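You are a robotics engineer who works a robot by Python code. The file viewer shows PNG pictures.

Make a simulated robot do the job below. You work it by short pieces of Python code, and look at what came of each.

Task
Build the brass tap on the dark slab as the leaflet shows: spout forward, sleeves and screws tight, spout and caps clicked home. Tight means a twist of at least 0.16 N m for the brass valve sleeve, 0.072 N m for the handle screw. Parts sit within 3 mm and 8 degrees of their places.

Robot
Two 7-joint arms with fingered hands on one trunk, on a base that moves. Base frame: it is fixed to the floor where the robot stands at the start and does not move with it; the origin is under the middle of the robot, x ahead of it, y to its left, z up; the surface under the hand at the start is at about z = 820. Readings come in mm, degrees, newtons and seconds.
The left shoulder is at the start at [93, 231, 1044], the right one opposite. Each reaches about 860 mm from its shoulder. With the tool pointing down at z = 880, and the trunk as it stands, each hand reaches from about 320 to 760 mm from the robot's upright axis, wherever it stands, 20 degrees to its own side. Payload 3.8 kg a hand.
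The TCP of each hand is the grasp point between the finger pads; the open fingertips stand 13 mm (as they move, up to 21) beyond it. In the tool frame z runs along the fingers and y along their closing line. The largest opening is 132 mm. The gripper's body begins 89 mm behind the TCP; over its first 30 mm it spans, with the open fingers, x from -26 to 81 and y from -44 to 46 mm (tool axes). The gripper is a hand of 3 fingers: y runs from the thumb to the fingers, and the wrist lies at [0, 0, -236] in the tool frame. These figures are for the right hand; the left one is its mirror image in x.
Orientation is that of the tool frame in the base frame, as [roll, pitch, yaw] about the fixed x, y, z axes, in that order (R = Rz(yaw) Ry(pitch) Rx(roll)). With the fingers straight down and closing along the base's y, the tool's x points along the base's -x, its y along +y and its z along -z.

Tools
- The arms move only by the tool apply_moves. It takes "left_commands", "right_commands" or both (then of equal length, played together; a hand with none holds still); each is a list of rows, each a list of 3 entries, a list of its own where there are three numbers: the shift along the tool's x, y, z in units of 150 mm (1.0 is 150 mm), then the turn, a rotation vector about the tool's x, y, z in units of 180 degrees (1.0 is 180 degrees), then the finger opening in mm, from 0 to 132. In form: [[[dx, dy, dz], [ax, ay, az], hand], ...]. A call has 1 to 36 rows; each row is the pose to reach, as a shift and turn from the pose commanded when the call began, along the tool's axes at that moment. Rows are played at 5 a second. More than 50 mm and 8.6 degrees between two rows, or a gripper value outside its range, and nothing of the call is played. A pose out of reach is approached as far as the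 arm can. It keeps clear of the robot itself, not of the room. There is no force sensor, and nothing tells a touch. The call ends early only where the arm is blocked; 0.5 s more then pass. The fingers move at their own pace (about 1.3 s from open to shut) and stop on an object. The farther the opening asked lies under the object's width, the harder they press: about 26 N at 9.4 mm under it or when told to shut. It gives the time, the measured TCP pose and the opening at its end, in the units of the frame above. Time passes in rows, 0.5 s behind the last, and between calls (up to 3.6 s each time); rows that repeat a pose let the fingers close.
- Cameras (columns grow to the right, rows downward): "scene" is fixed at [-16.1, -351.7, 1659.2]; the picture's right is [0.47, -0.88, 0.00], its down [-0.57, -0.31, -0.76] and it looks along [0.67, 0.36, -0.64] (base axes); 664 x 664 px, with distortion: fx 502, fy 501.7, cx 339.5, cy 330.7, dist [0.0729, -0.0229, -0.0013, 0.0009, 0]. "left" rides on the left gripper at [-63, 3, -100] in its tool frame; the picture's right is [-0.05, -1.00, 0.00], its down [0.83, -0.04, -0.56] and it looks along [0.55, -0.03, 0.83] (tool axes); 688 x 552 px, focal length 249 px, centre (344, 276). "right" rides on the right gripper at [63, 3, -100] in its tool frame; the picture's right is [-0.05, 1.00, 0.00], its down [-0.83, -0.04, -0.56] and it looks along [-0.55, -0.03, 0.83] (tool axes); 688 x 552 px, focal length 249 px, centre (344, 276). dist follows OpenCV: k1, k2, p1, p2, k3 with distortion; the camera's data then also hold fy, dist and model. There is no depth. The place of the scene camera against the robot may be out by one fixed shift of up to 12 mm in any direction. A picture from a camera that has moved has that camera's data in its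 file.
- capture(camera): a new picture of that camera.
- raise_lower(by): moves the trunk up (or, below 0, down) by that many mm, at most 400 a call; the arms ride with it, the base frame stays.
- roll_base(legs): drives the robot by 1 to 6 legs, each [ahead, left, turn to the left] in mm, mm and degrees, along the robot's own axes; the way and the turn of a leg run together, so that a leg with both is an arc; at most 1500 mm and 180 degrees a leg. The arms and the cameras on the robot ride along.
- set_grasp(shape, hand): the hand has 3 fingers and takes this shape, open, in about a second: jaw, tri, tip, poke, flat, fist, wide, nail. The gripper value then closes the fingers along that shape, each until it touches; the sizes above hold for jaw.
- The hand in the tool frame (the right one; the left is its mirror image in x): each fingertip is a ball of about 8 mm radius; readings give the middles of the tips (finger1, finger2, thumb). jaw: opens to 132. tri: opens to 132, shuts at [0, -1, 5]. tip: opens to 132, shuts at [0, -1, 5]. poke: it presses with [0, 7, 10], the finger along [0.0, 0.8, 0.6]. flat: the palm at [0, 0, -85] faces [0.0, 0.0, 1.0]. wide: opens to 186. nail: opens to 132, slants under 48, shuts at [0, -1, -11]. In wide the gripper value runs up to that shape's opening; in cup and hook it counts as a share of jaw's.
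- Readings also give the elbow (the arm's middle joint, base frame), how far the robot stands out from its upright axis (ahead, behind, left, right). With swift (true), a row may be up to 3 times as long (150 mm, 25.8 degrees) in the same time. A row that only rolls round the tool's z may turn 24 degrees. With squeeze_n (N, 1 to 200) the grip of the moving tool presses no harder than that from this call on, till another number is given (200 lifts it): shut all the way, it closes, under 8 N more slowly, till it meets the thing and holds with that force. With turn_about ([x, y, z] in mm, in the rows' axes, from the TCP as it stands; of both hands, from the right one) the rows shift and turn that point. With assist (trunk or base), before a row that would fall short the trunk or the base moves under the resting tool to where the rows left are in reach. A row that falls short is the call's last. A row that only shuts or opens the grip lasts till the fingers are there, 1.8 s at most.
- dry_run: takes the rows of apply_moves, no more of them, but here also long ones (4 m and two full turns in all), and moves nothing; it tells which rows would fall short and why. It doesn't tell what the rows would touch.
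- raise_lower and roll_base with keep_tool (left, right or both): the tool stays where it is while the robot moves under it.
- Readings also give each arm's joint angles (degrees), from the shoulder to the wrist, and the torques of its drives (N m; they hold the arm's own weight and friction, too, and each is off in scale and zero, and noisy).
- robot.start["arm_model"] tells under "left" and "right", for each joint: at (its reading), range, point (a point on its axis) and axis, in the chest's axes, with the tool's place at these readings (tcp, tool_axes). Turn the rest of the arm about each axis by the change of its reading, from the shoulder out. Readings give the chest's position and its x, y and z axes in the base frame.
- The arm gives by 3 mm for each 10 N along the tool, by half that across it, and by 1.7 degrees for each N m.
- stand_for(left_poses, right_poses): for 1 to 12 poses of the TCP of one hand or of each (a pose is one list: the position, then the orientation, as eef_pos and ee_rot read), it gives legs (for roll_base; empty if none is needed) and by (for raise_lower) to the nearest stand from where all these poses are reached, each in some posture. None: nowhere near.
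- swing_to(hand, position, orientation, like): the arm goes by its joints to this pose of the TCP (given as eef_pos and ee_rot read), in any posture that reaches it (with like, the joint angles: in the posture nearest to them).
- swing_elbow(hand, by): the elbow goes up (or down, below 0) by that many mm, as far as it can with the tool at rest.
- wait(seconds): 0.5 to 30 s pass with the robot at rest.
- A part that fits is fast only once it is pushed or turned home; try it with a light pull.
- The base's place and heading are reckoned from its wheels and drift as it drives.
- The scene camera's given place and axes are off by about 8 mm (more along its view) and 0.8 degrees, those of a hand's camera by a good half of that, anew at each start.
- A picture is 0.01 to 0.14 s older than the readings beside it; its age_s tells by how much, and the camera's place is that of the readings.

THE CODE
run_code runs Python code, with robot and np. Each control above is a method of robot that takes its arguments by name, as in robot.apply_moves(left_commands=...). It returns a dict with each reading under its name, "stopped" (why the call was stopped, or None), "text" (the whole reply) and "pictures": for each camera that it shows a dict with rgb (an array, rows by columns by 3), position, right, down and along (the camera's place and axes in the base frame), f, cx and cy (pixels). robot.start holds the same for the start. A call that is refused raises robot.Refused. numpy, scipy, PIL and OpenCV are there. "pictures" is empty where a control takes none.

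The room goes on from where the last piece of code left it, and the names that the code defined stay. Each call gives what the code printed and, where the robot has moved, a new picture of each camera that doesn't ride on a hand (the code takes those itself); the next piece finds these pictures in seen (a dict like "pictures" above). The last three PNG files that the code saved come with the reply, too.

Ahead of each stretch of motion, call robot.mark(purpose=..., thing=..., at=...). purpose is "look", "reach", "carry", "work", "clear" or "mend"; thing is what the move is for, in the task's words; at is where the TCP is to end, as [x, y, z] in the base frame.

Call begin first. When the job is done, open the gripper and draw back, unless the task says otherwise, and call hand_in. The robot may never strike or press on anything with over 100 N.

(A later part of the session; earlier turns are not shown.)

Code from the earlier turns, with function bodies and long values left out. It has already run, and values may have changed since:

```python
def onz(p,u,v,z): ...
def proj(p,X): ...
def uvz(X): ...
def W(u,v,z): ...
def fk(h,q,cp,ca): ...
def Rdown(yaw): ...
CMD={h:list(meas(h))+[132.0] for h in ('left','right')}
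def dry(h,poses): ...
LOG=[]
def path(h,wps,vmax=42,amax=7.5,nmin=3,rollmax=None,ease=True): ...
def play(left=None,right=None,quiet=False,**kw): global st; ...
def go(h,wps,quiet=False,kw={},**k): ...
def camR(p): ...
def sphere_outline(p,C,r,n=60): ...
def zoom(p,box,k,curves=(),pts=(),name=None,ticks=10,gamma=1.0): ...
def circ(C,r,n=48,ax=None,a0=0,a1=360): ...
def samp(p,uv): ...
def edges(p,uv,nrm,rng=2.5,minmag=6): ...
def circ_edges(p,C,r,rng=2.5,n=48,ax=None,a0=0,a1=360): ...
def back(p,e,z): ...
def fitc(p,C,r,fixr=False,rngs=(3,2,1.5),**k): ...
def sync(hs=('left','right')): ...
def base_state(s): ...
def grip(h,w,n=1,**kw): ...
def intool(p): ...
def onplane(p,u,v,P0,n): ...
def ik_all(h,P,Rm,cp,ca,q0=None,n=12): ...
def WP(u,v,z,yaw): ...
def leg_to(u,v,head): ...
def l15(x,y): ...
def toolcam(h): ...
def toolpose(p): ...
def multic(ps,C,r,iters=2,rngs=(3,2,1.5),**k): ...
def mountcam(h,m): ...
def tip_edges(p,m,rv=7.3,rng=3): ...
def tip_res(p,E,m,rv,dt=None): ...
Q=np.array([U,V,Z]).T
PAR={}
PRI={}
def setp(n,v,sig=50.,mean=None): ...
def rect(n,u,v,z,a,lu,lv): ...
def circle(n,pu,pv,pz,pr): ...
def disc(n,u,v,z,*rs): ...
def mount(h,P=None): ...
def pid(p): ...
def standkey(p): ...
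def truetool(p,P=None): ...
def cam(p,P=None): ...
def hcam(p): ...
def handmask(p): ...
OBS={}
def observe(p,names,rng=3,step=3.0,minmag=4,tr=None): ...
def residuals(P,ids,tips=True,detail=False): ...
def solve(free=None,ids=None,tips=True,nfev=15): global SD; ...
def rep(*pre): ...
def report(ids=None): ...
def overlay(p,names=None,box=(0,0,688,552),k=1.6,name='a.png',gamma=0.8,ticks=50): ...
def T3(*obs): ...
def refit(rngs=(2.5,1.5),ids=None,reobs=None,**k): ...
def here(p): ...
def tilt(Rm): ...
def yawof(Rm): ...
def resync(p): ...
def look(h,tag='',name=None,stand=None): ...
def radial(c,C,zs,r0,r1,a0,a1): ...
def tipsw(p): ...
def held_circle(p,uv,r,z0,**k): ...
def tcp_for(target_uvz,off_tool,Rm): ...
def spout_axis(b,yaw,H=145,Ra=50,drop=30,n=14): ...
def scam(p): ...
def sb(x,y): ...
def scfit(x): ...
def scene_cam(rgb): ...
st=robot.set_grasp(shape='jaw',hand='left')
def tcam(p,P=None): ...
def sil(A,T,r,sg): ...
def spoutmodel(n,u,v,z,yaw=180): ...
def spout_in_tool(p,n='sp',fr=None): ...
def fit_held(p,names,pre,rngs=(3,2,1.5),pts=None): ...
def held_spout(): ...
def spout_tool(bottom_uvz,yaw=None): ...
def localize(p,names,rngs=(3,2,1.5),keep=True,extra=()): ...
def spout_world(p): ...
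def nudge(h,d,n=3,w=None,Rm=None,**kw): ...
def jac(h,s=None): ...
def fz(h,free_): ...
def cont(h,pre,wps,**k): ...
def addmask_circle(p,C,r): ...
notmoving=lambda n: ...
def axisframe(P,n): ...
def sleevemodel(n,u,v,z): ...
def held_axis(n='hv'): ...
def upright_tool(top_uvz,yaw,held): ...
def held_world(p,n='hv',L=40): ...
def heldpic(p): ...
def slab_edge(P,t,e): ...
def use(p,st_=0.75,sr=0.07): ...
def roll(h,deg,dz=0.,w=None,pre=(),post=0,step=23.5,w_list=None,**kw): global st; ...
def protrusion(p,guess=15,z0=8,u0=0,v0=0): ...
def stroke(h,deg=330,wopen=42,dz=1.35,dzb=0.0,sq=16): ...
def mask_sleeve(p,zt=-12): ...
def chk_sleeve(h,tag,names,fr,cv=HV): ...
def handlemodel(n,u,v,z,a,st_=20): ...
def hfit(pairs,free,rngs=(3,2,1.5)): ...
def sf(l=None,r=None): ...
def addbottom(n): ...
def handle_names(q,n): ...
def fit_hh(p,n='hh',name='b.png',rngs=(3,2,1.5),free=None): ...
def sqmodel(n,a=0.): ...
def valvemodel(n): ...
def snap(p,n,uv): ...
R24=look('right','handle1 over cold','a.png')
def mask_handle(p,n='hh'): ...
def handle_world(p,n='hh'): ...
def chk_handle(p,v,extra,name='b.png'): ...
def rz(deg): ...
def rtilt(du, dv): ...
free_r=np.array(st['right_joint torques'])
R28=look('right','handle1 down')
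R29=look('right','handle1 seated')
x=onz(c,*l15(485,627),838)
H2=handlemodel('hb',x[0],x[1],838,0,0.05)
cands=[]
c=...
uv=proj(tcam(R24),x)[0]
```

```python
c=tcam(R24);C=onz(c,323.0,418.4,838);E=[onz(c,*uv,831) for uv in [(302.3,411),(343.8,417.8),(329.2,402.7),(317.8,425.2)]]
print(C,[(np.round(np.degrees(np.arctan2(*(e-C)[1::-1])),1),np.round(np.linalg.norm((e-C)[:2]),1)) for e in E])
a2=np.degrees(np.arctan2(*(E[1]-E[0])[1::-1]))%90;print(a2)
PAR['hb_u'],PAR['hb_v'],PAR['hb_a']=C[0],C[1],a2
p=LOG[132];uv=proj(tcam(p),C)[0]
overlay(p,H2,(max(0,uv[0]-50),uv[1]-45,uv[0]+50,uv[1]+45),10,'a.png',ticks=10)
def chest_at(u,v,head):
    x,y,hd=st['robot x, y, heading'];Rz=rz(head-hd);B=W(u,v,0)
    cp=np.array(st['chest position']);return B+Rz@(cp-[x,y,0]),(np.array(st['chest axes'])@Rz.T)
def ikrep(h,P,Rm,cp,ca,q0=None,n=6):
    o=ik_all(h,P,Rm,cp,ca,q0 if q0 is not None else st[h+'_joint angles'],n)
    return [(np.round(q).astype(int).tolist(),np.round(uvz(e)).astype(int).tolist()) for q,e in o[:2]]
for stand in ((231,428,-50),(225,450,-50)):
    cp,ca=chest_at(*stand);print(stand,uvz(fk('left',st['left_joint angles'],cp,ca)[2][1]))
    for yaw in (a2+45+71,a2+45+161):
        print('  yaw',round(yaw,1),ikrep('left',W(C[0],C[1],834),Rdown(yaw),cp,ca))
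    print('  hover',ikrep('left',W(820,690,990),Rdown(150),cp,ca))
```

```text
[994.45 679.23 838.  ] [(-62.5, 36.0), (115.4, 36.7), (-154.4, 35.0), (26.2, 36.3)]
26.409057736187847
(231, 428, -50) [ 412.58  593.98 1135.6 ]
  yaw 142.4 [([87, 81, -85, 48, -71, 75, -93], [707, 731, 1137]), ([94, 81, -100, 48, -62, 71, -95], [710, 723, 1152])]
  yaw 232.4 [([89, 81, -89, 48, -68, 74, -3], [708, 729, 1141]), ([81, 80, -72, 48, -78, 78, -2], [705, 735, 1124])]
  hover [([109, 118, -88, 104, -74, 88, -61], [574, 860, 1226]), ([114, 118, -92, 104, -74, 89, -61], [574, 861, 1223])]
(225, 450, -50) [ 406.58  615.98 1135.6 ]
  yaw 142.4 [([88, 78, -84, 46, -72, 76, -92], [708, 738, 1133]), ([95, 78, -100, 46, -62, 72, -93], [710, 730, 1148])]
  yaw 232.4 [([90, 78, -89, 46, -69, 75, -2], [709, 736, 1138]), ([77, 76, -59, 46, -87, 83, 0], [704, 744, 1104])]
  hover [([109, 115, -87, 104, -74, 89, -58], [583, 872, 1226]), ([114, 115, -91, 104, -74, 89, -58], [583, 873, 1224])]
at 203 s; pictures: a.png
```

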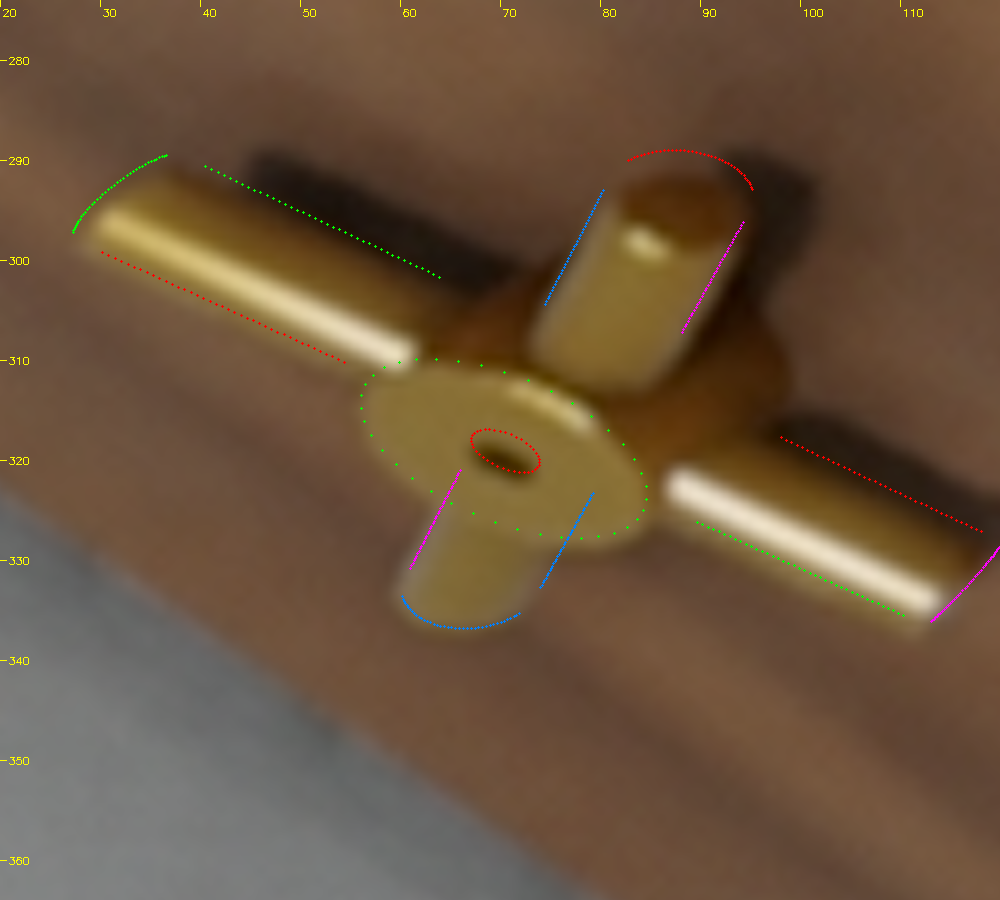

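```python
c=tcam(R24)
for uv in [(597,708),(450,648),(360,604),(680,678)]: print(onz(c,*l15(*uv),820))
s=robot.capture(camera='scene');sc=scene_cam(s['pictures']['scene']['rgb'])
print(sc['position'])
for z in (950,1000,1050,1100,1150): print(z,onz(sc,187,372,z),onz(sc,178,420,z),onz(sc,150,330,z))
print(uvz(st['chest position']))
zoom(sc,(0,230,330,600),3,name='a.png',ticks=50)
```

```text
[1070.39  972.53  820.  ]
[1084.57  699.08  820.  ]
[1078.72  565.62  820.  ]
[930.57 983.69 820.  ]
[  97.25 -340.04 1663.37]
950 [373.53 411.99 950.  ] [297.04 311.34 950.  ] [383.9  587.94 950.  ]
1000 [ 354.17  359.28 1000.  ] [ 283.04  265.69 1000.  ] [ 363.81  522.89 1000.  ]
1050 [ 334.8   306.57 1050.  ] [ 269.04  220.03 1050.  ] [ 343.71  457.85 1050.  ]
1100 [ 315.44  253.86 1100.  ] [ 255.03  174.38 1100.  ] [ 323.62  392.81 1100.  ]
1150 [ 296.07  201.15 1150.  ] [ 241.03  128.72 1150.  ] [ 303.53  327.77 1150.  ]
[ 181.4   368.85 1123.9 ]
at 203 s; pictures: a.png
```

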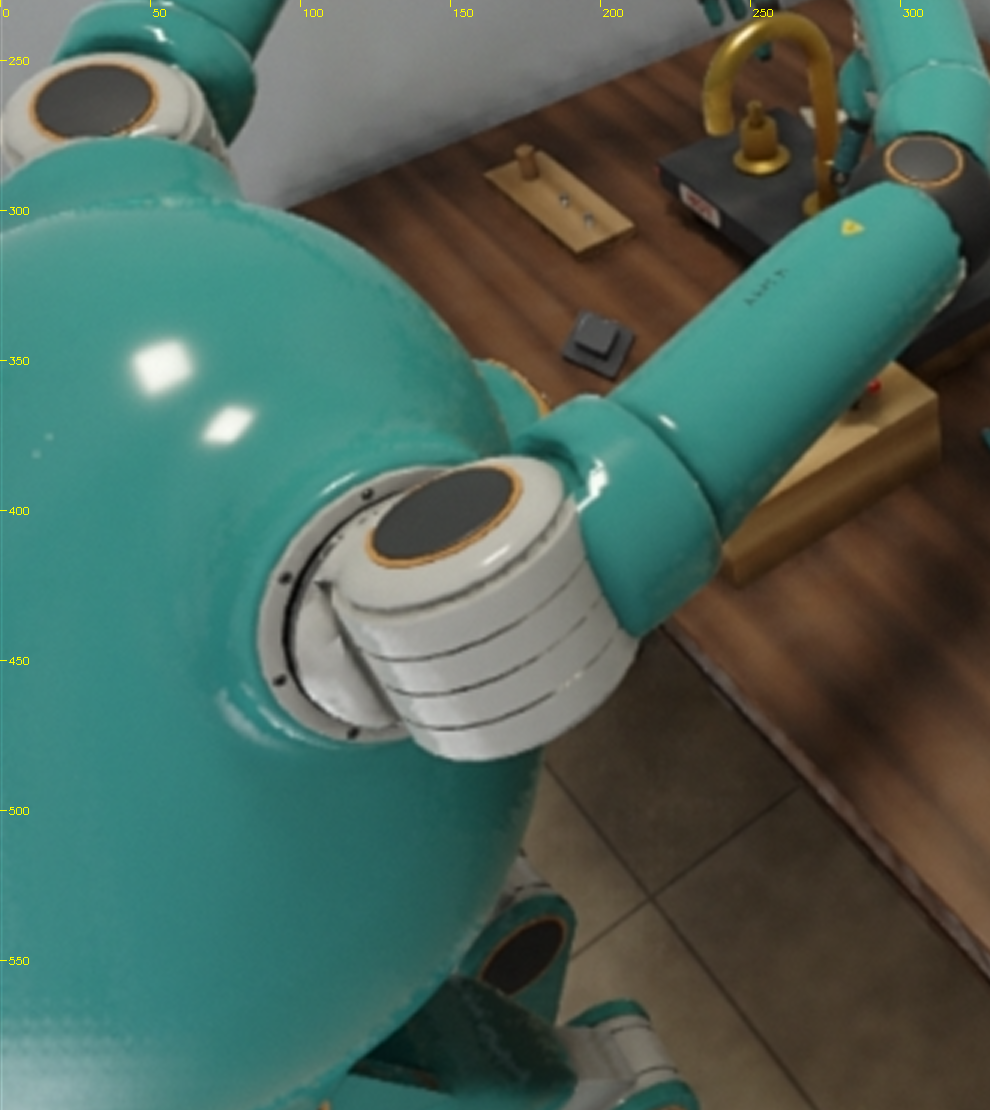

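```python
PR_,RR_,_=CMD['right']
P0=PR_+[0,0,5.0]
rp=cont('right',[(P0,RR_,52)],[(P0+[0,0,45],RR_,54),(W(712,390,1025),Rdown(200),58),(W(680,240,1040),Rdown(182),60)],vmax=36)
lp=path('left',[(W(800,692,995),Rdown(215),58)],vmax=14)
print(len(rp),len(lp))
robot.mark(purpose='clear',thing='cross handle on the cold stem',at=[float(x) for x in W(680,240,1040)])
play(left=lp,right=rp[:len(rp)])
R30=look('right','parked','a.png');L31=look('left','way to handle2','b.png')
```

```text
11 10
left t 206.5 pos [982.  394.7 997.4] rot [180.0, 0.0, -145.0] w 57.7 err [0.29 0.86 2.4 ] rerr [-0.0, 0.0, 0.0] q [115.6, 60.6, -87.1, 52.5, -75.3, 93.4, -18.3] elbow [729.4, 550.1, 1210.0]
right t 206.5 pos [ 720.1    4.9 1041. ] rot [180.0, -0.2, -177.4] w 59.4 err [-0.99 -0.64  1.  ] rerr [-0.01, 0.2, 0.6] q [115.6, 54.2, -68.1, 87.5, 102.5, -101.7, -51.5] elbow [483.0, -163.7, 1210.4]
parked # 160 tool uvz [ 680.94  238.69 1040.62] err uvz [ 0.94 -1.31  0.62] tilt [0.03 0.13] yaw 182.56 w 59.4
way to handle2 # 161 tool uvz [798.8  692.88 996.43] err uvz [-1.2   0.88  1.43] tilt [ 0.06 -0.01] yaw 215.01 w 57.7
at 207 s; pictures: scene, a.png, b.png
```

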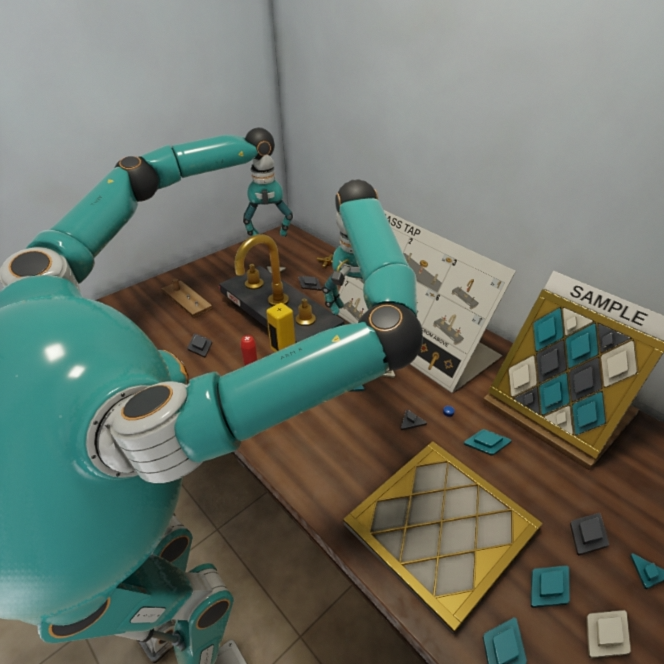

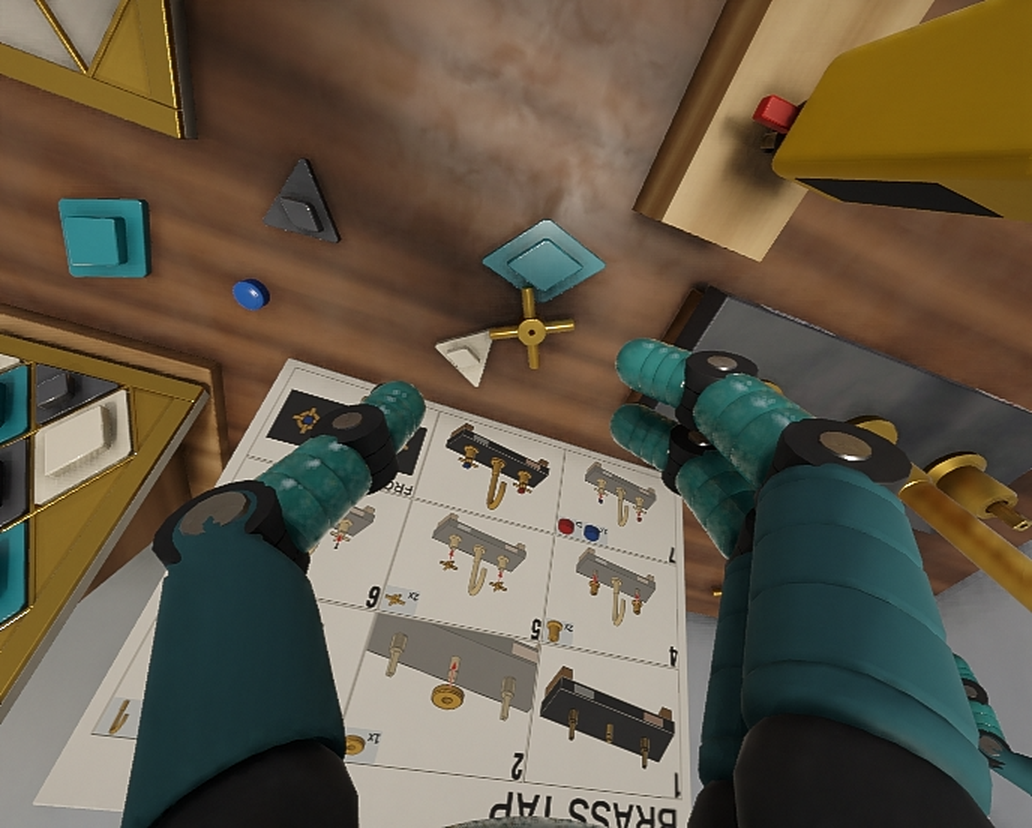

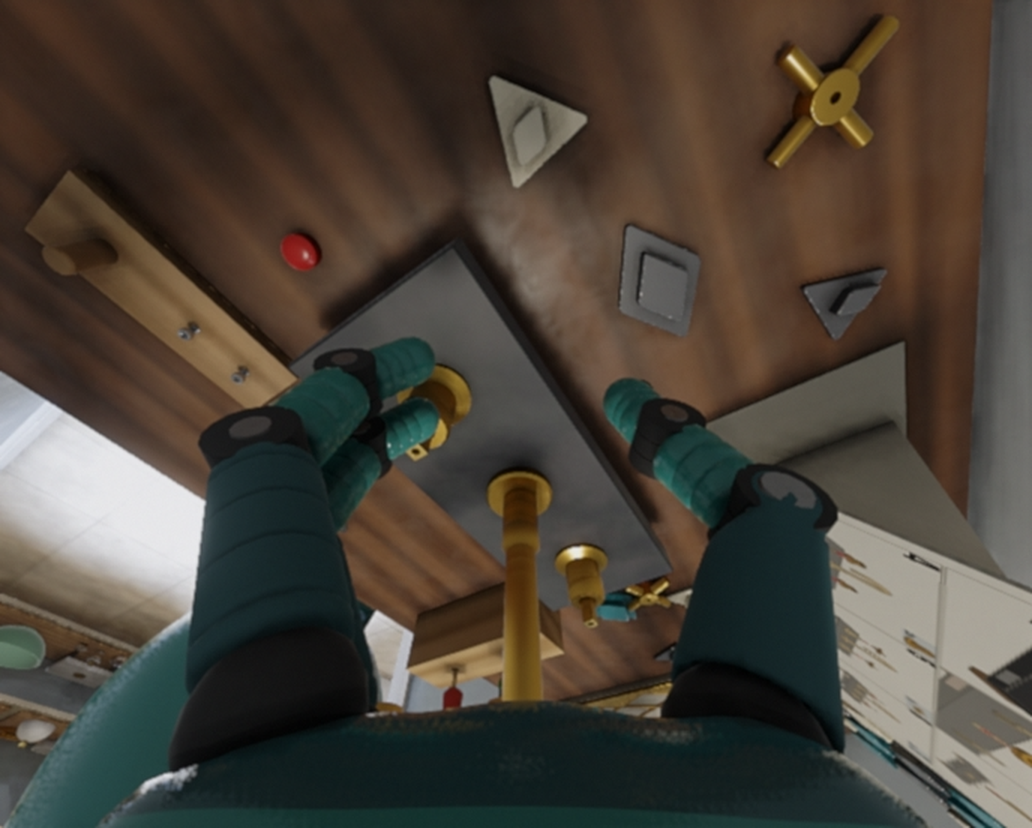

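```python
zoom(R30,(280,135,420,270),8,name='a.png',gamma=0.85)
zoom(L31,(350,345,470,430),9,name='b.png',gamma=0.85)
c=tcam(R30);print(onz(c,*l15(531,332),838))
for nm,pts in (('teal',[(483,262),(547,219),(605,266),(543,301)]),('white',[(435,345),(492,330),(477,386)])):
    print(nm,[onz(c,*l15(*p_),826).round()[:2].tolist() for p_ in pts])
c=tcam(LOG[80])
for nm,pts in (('teal',[(592,188),(724,194),(760,325),(650,324)]),('white',[(444,282),(555,320),(483,391)])):
    print(nm,'before',[onz(c,p_[0]/2-0.25,p_[1]/2-0.25,826).round()[:2].tolist() for p_ in pts])
```

```text
[728.04 266.13 838.  ]
teal [[690.0, 212.0], [646.0, 249.0], [662.0, 305.0], [704.0, 268.0]]
white [[771.0, 191.0], [742.0, 235.0], [799.0, 238.0]]
teal before [[687.0, 216.0], [643.0, 254.0], [661.0, 309.0], [704.0, 274.0]]
white before [[769.0, 197.0], [740.0, 242.0], [796.0, 242.0]]
at 207 s; pictures: a.png, b.png
```

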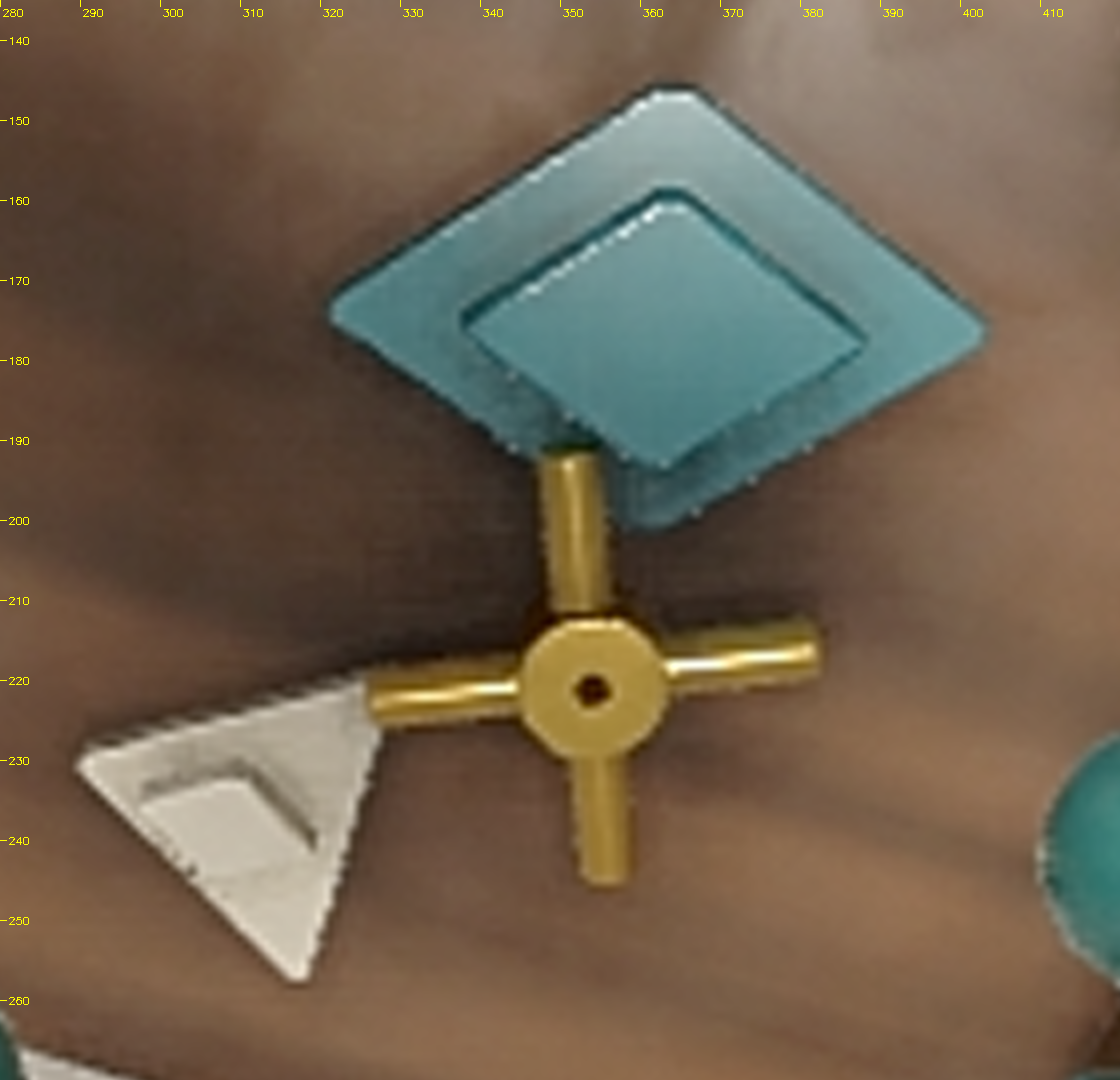

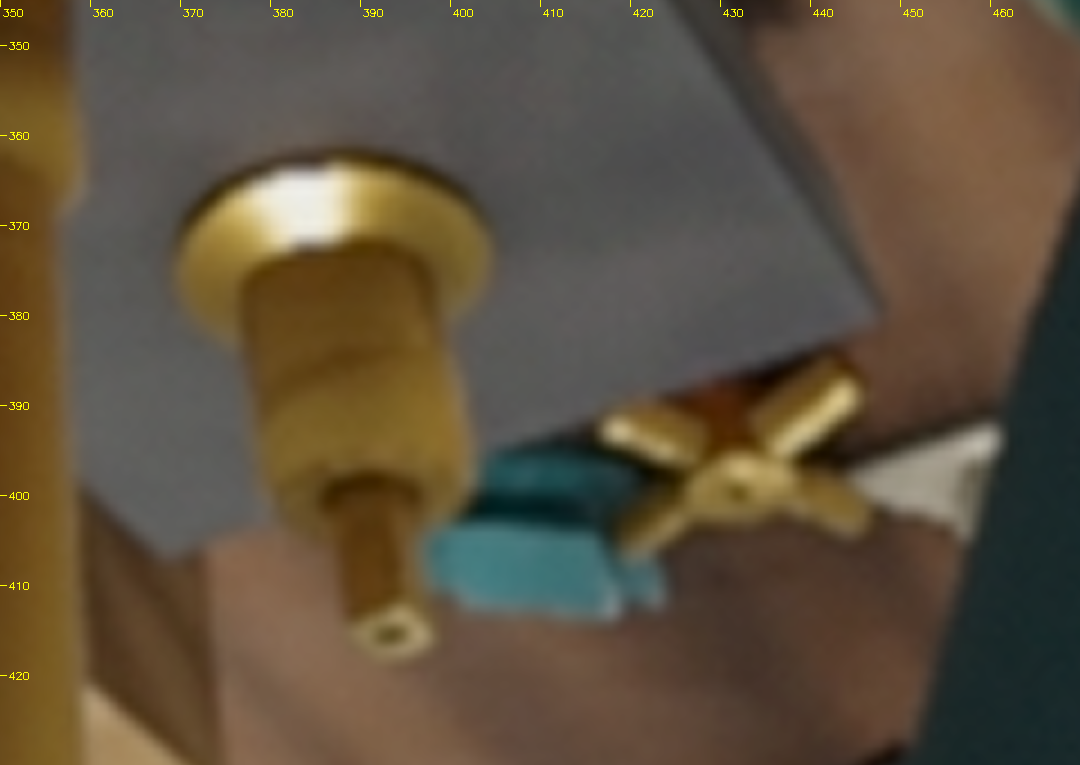

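```python
c=tcam(R30);C=onz(c,354,221,838);E=[onz(c,*uv,831) for uv in [(326,222.5),(382.3,215.5),(351,191.5),(355.5,244)]]
a1=np.degrees(np.arctan2(*(E[1]-E[0])[1::-1]))%90;print(C,a1)
H1=handlemodel('ha',C[0],C[1],838,a1,5);addbottom('ha');H1n=[n for n in H1 if '.e' not in n]
for k in [k for k in OBS if k[1].startswith('ha.')]: del OBS[k]
PRI['ha_z']=(838,0.7)
use(R30);use(L31)
localize(L31,['slab.B','slab.L','slab.R','cold.sf','cold.h','rp.0'],keep=False)
hfit([(R30,H1n)],lambda n:n.startswith('ha_'),rngs=(2,1.5))
rep('ha_')
overlay(R30,H1,(310,180,400,260),11,'a.png',ticks=10)
overlay(L31,H1,(405,375,460,415),16,'b.png',ticks=10)
```

```text
[727.76 266.26 838.  ] 26.28474127328647
loc (58.9, 153, 3) [ 0.24  0.45  1.17  0.01 -0.    0.05] slab.B:0.07/0.11(60) slab.L:0.03/0.04(27) slab.R:0.24/0.32(22) cold.sf:0.29/0.47(17) cold.h:-0.01/0.19(9) rp.0:0.27/0.36(18)
(65.1, 158, 1)
160:ha.h -0.26/0.26(16); 160:ha.t 0.07/0.16(18); 160:ha.s0a 0.79/0.79(14); 160:ha.s0b -0.28/0.28(16); 160:ha.s1a 0.10/0.10(16); 160:ha.s1b -0.08/0.12(16); 160:ha.s2a 0.08/0.08(16); 160:ha.s2b -0.20/0.20(14); 160:ha.s3a 0.17/0.17(16); 160:ha.s3b -0.12/0.12(16)
ha_ {'u': '728.37±0.27', 'v': '266.34±0.14', 'z': '837.41±0.68', 'a': '25.08±0.21', 'tu': '-1.28±1.20', 'tv': '1.30±0.80'}
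at 207 s; pictures: a.png, b.png
```

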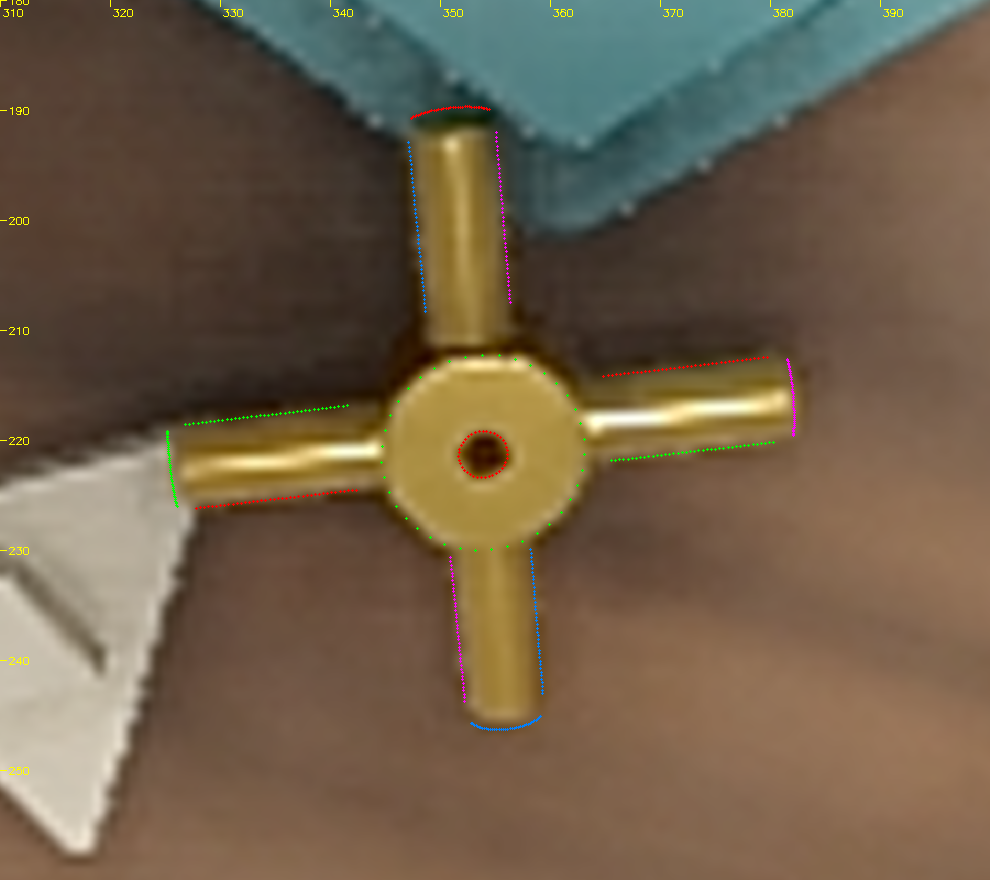

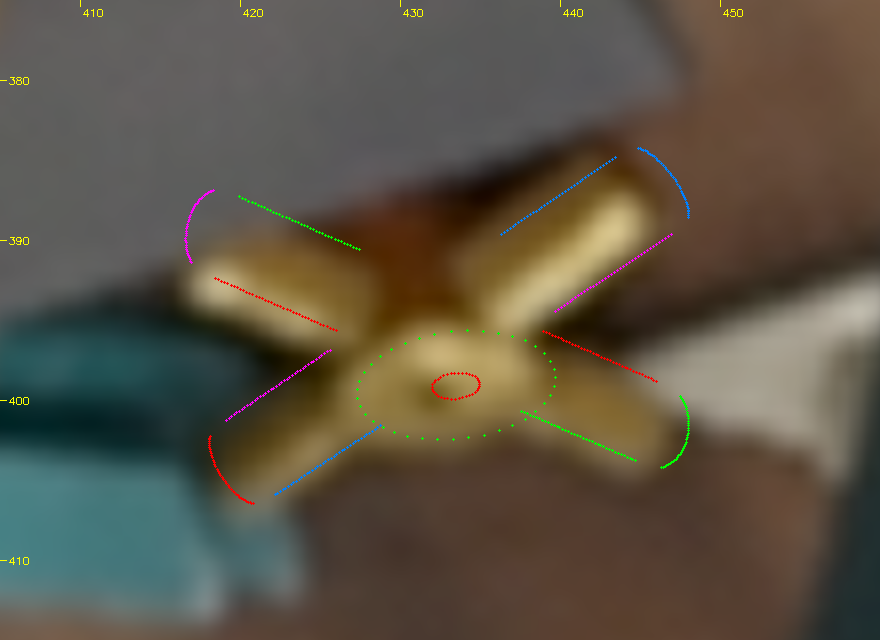

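```python
yawH=PAR['ha_a']+45+71;Rh=Rdown(yawH)
tg=tcp_for([PAR['ha_u'],PAR['ha_v'],858],[0,-5.2,0],Rh)
rp=path('right',[(tg+W(-4,-2,70),Rdown(yawH+6),54),(tg,Rh,52)],vmax=30)
print(len(rp),dry('right',rp).split('\n')[0])
robot.mark(purpose='mend',thing='pick the fallen cross handle up again',at=[float(x) for x in tg-[0,0,23]])
play(right=rp)
R31=look('right','over handle1 again','a.png')
use(R31);i31=pid(R31)
overlay(R31,H1,(260,170,420,320),7,'b.png',ticks=10)
```

```text
8 every row is in reach
right t 208.6 pos [777.2  18.4 859.8] rot [-180.0, -0.3, 141.6] w 52.8 err [-1.47 -0.35  1.8 ] rerr [0.19, 0.23, 0.52] q [103.8, 42.4, -77.2, 76.2, 91.0, -85.0, -15.4] elbow [523.1, -132.2, 1121.2]
over handle1 again # 162 tool uvz [731.21 271.45 859.53] err uvz [1.07 0.22 1.53] tilt [ 0.24 -0.06] yaw 141.49 w 52.8
at 209 s; pictures: scene, a.png, b.png
```

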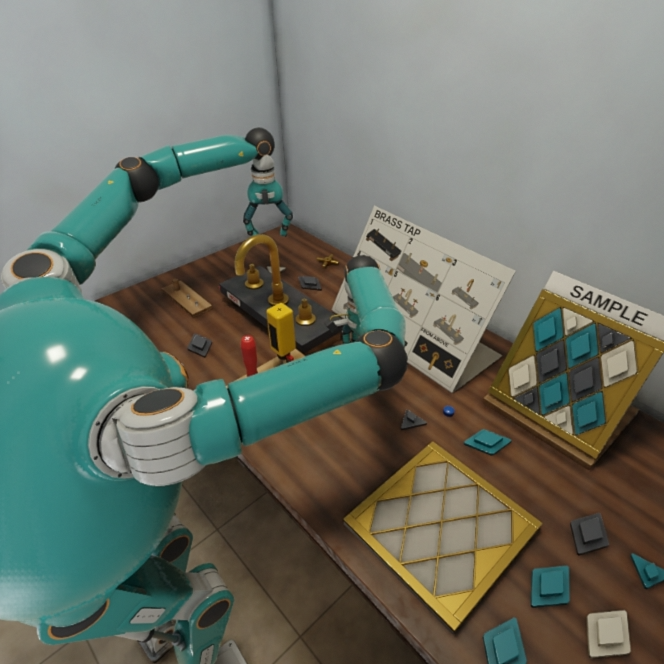

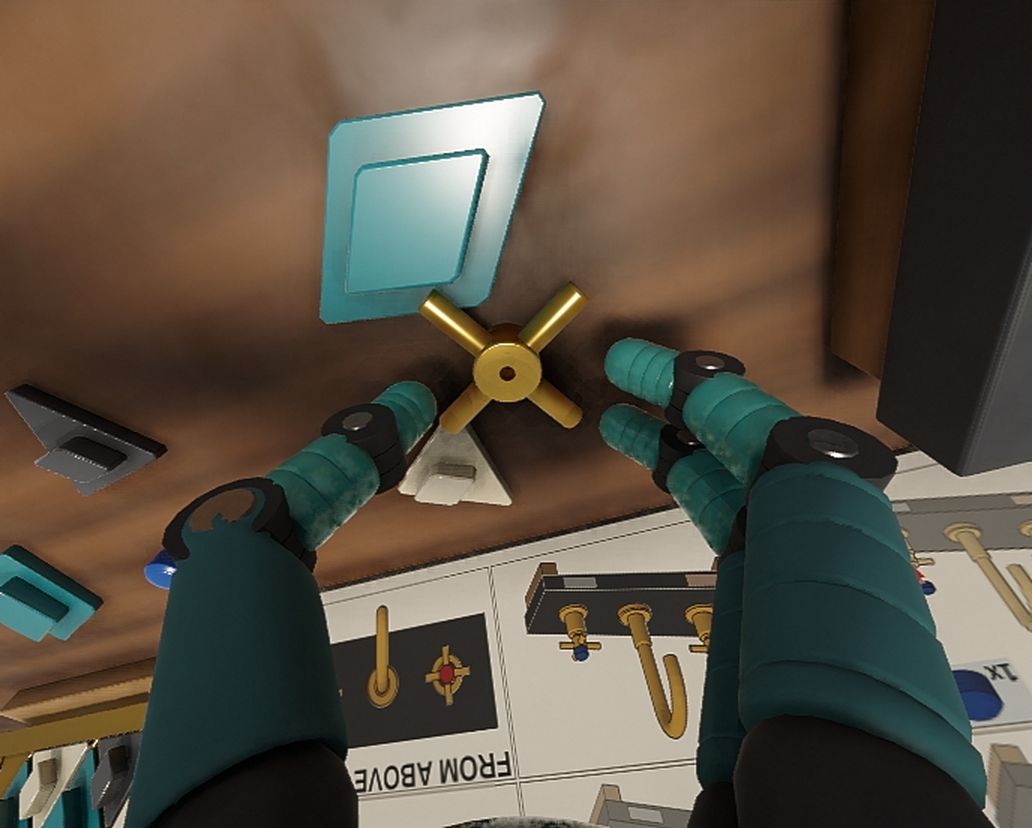

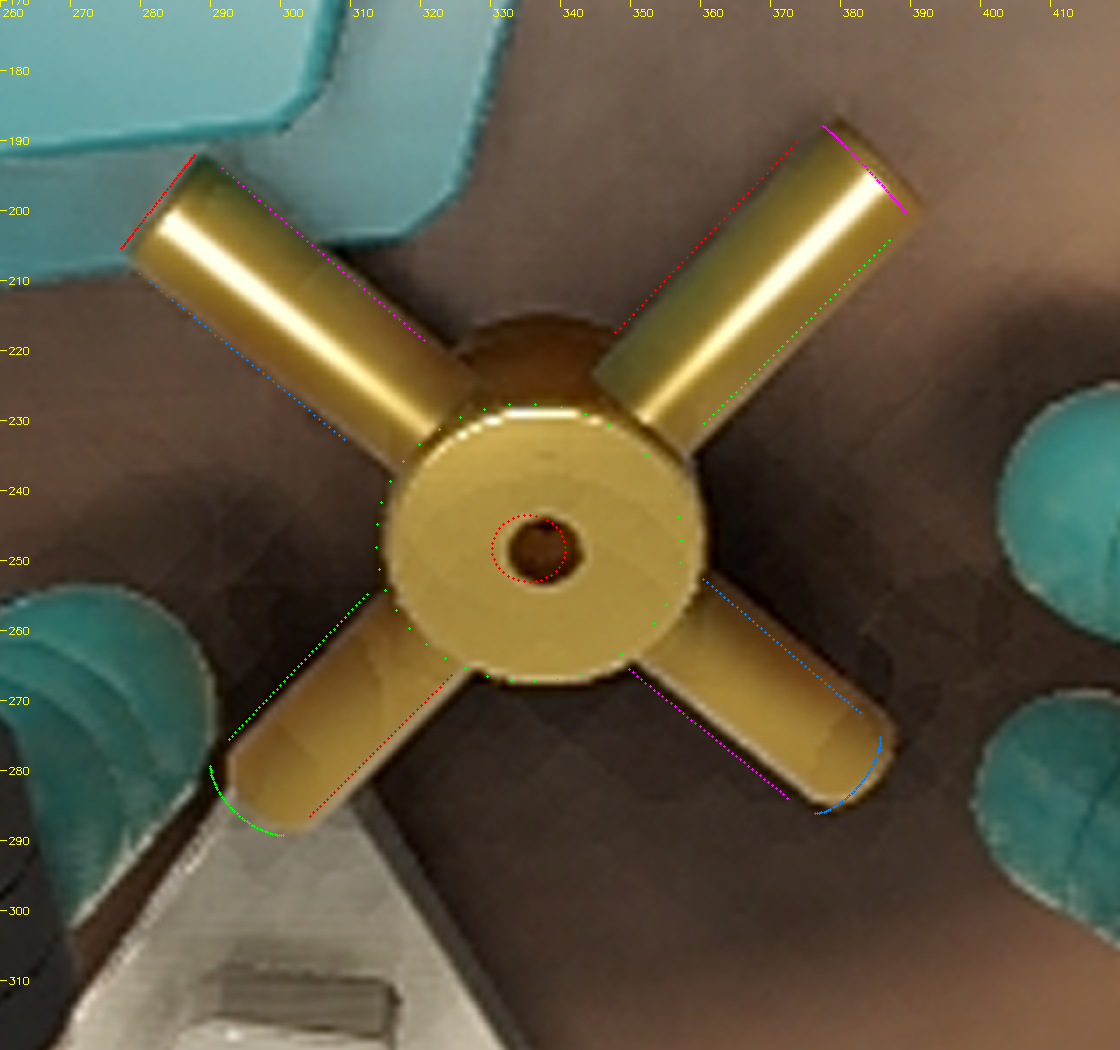

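```python
c=tcam(R31);x=onz(c,337.8,248.6,838);T,Rm=truetool(R31);ht=Rm.T@(Q@x-T);print('handle in tool',ht)
d=Rm@np.array([ht[0],ht[1]+5.0,0]);tg=CMD['right'][0]+[d[0],d[1],0];tg[2]=834.0
rp=path('right',[(tg,Rh,50)],vmax=9)
play(right=rp+[(tg,Rh,0)],squeeze_n=15)
print(st['right_fingertips'])
if 26<st['right_width']<33:
    go('right',[(CMD['right'][0]+W(0,2,34),Rh,0)],vmax=11)
R32=look('right','handle1 lifted again','a.png')
PAR['hh_tu']=PAR['hh_tv']=0
q=fit_hh(R32,rngs=(4,3,2,1.5))
```

```text
handle in tool [ 0.99 -4.49 21.54]
right t 210.9 pos [777.7  20.4 833.7] rot [-180.0, -0.3, 141.6] w 28.8 err [-0.51  0.64 -0.3 ] rerr [0.19, 0.23, 0.52] q [101.9, 41.5, -78.9, 76.0, 89.9, -82.2, -15.1] elbow [518.3, -133.3, 1110.6]
[[12.7, 21.8, 5.1], [-11.5, 22.1, 4.6], [0.4, -22.9, 3.9]]
right t 212.1 pos [777.   20.1 868.9] rot [180.0, -0.2, 141.6] w 28.4 err [-1.86 -1.55  0.9 ] rerr [0.12, 0.16, 0.52] q [104.4, 42.5, -77.1, 76.3, 91.5, -85.4, -15.2] elbow [520.7, -131.3, 1125.4]
handle1 lifted again # 163 tool uvz [729.99 273.67 869.11] err uvz [ 0.61 -0.37  1.11] tilt [0.19 0.02] yaw 141.67 w 28.4
(47.3, 175, 1) h:-0.01(16) t:0.08(49) b:-0.09(16) s0b:0.00(16) s1a:-0.07(16) s1b:-0.06(16) s2a:-0.04(15) s2b:0.09(16) s3a:0.35(15)
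hh_ {'u': '1.16±0.15', 'v': '-4.58±0.06', 'z': '4.69±0.24', 'a': '45.44±0.21', 'tu': '-0.16±0.17', 'tv': '2.11±0.56'}
at 212 s; pictures: scene, a.png, b.png
```

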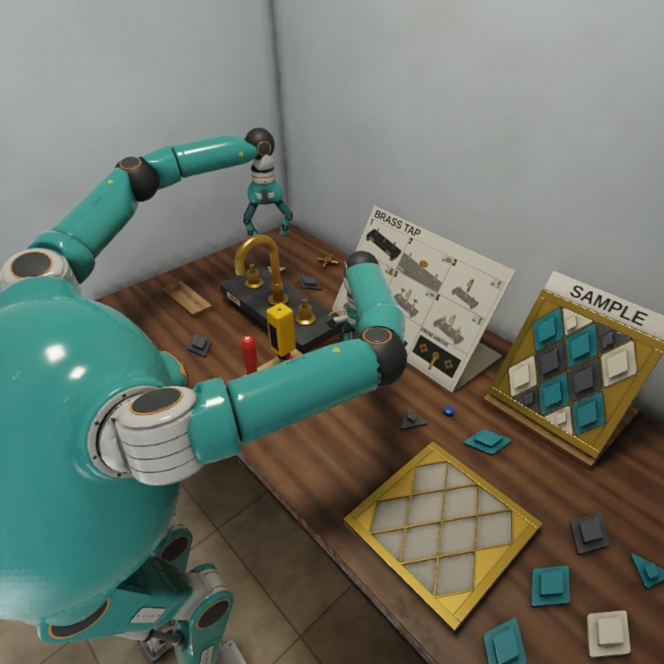

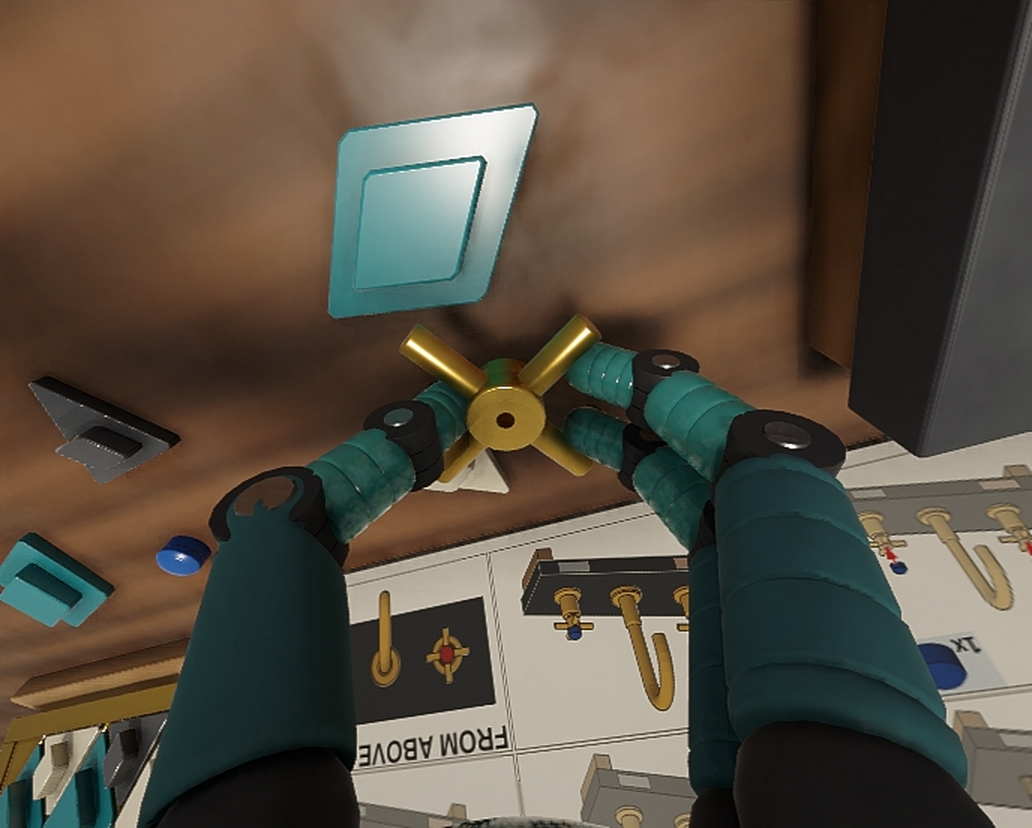

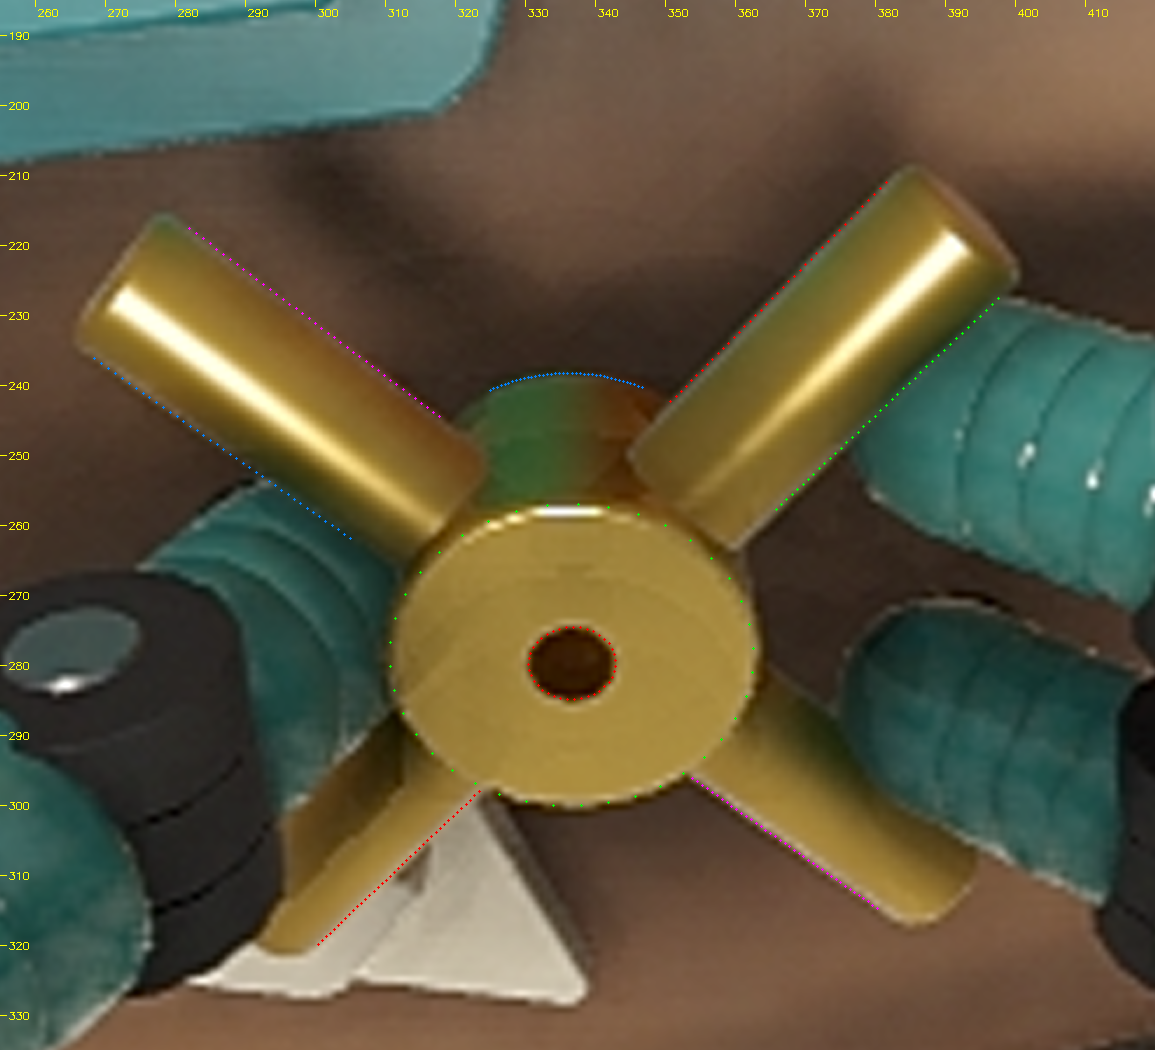

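```python
PAR['hh_tv']=1.3
held=held_axis('hh');yawC=161+90-0.4-PAR['hh_a']-0.4
top=np.array([PAR['cold_u'],PAR['cold_v'],PAR['cold_z']])
Pc,Rc=upright_tool(top+[0.5,0.3,18+6],yawC,held)
rp=path('right',[(W(728,310,935),Rdown(163),0),(Pc+W(3,-50,16),Rdown(yawC-6),0),(Pc+W(0,-4,7),Rc,0),(Pc,Rc,0)],vmax=30)
print(len(rp),uvz(Pc))
robot.mark(purpose='mend',thing='carry the cross handle back to the cold stem',at=[float(x) for x in Pc])
play(right=rp)
free_r=np.array(st['right_joint torques'])
R33=look('right','handle1 over cold again')
e=chk_handle(R33,'cold',['slab.F','slab.R'])
```

```text
11 [711.15 451.42 962.11]
right t 214.8 pos [818.  194.4 963.4] rot [178.5, 0.0, -155.1] w 28.4 err [-1.37 -0.9   1.29] rerr [0.25, -0.06, 0.13] q [118.8, 16.7, -72.4, 51.3, 95.6, -94.7, -74.5] elbow [575.2, 18.7, 1167.1]
handle1 over cold again # 165 tool uvz [711.6  451.1  964.14] err uvz [ 0.45 -0.32  2.03] tilt [ 1.1  -1.11] yaw 205.04 w 28.4
(33.0, 172, 0) h:-0.05(16) t:-0.08(50) b:0.01(11) s0b:0.02(16) s1a:0.08(15) s1b:-0.18(16) s2a:-0.13(16) s2b:0.12(16) s3a:-0.02(16)
hh_ {'u': '1.02±0.15', 'v': '-4.58±0.05', 'z': '5.19±0.23', 'a': '46.23±0.19', 'tu': '-0.55±0.17', 'tv': '0.70±0.53'}
loc (29.7, 163, 1) [-0.9   0.48 -0.24  0.03 -0.   -0.1 ] cold.st:-0.02/0.09(19) cold.sh:-0.03/0.07(16) cold.sf:0.24/0.24(42) slab.F:0.04/0.11(26) slab.R:-0.04/0.11(60)
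top-stem [-0.13  0.02 26.27] bottom-stem [-0.2   0.34  8.27] tilt [ 0.23 -1.02] angle 0.16 tool [710.6  451.27 963.9 ] cmd [711.15 451.42 962.11]
at 215 s; pictures: scene, b.png
```

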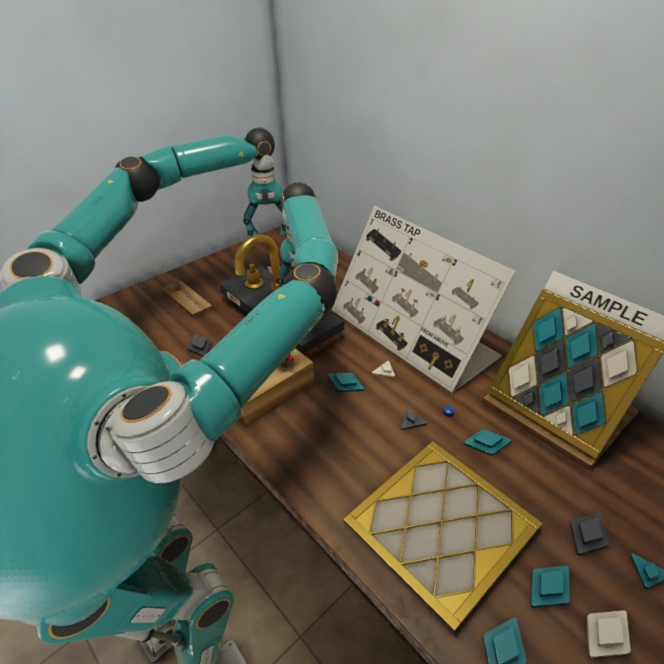

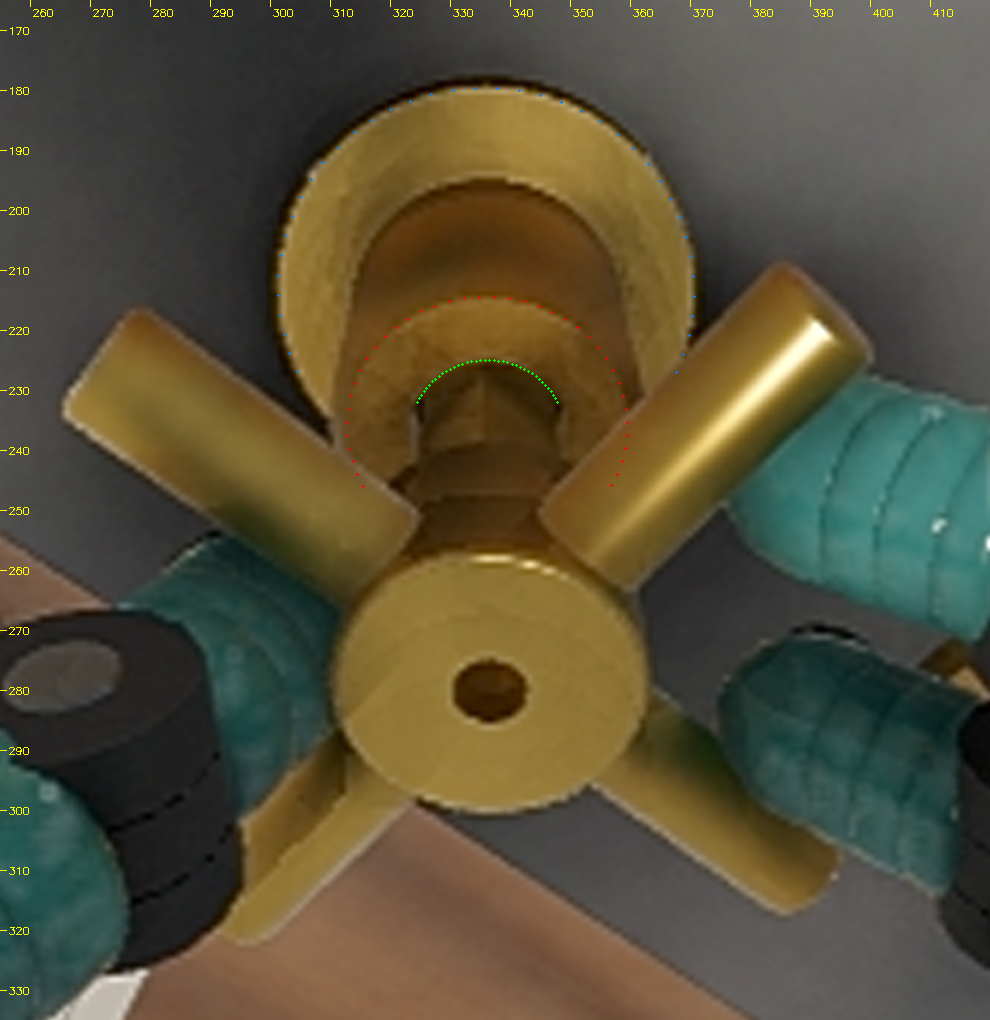

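```python
nudge('right',(0.3,0.1,-12.5),n=5)
R34=look('right','handle1 entering again')
e=chk_handle(R34,'cold',['slab.F','slab.R']);print('fz',fz('right',free_r))
```

```text
right t 215.9 pos [818.3 193.8 950.1] rot [178.5, 0.0, -155.1] w 28.4 err [-1.39 -1.5   0.49] rerr [0.25, -0.06, 0.13] q [117.5, 16.8, -72.7, 52.3, 94.9, -93.7, -74.0] elbow [576.3, 15.9, 1164.7]
handle1 entering again # 167 tool uvz [710.88 450.47 952.44] err uvz [-0.57 -1.06  2.83] tilt [ 0.96 -1.11] yaw 204.86 w 28.4
(30.7, 171, 1) h:-0.08(16) t:-0.10(50) b:0.02(10) s0b:0.01(16) s1a:0.05(16) s1b:-0.17(16) s2a:-0.10(15) s2b:0.10(16) s3a:-0.03(16)
hh_ {'u': '1.20±0.15', 'v': '-4.62±0.06', 'z': '5.09±0.24', 'a': '46.31±0.19', 'tu': '-0.71±0.17', 'tv': '0.83±0.52'}
loc (27.1, 149, 0) [-0.65  0.28 -0.87  0.07 -0.   -0.04] cold.st:-0.14/0.16(15) cold.sh:-0.10/0.26(11) cold.sf:0.32/0.32(37) slab.F:0.07/0.09(26) slab.R:0.05/0.13(60)
top-stem [-0.42 -0.64 13.86] bottom-stem [-0.38 -0.3  -4.14] tilt [-0.11 -1.07] angle 0.12 tool [710.17 450.52 951.57] cmd [711.45 451.52 949.61]
fz -1.2401844608064856
at 216 s; pictures: scene, b.png
```

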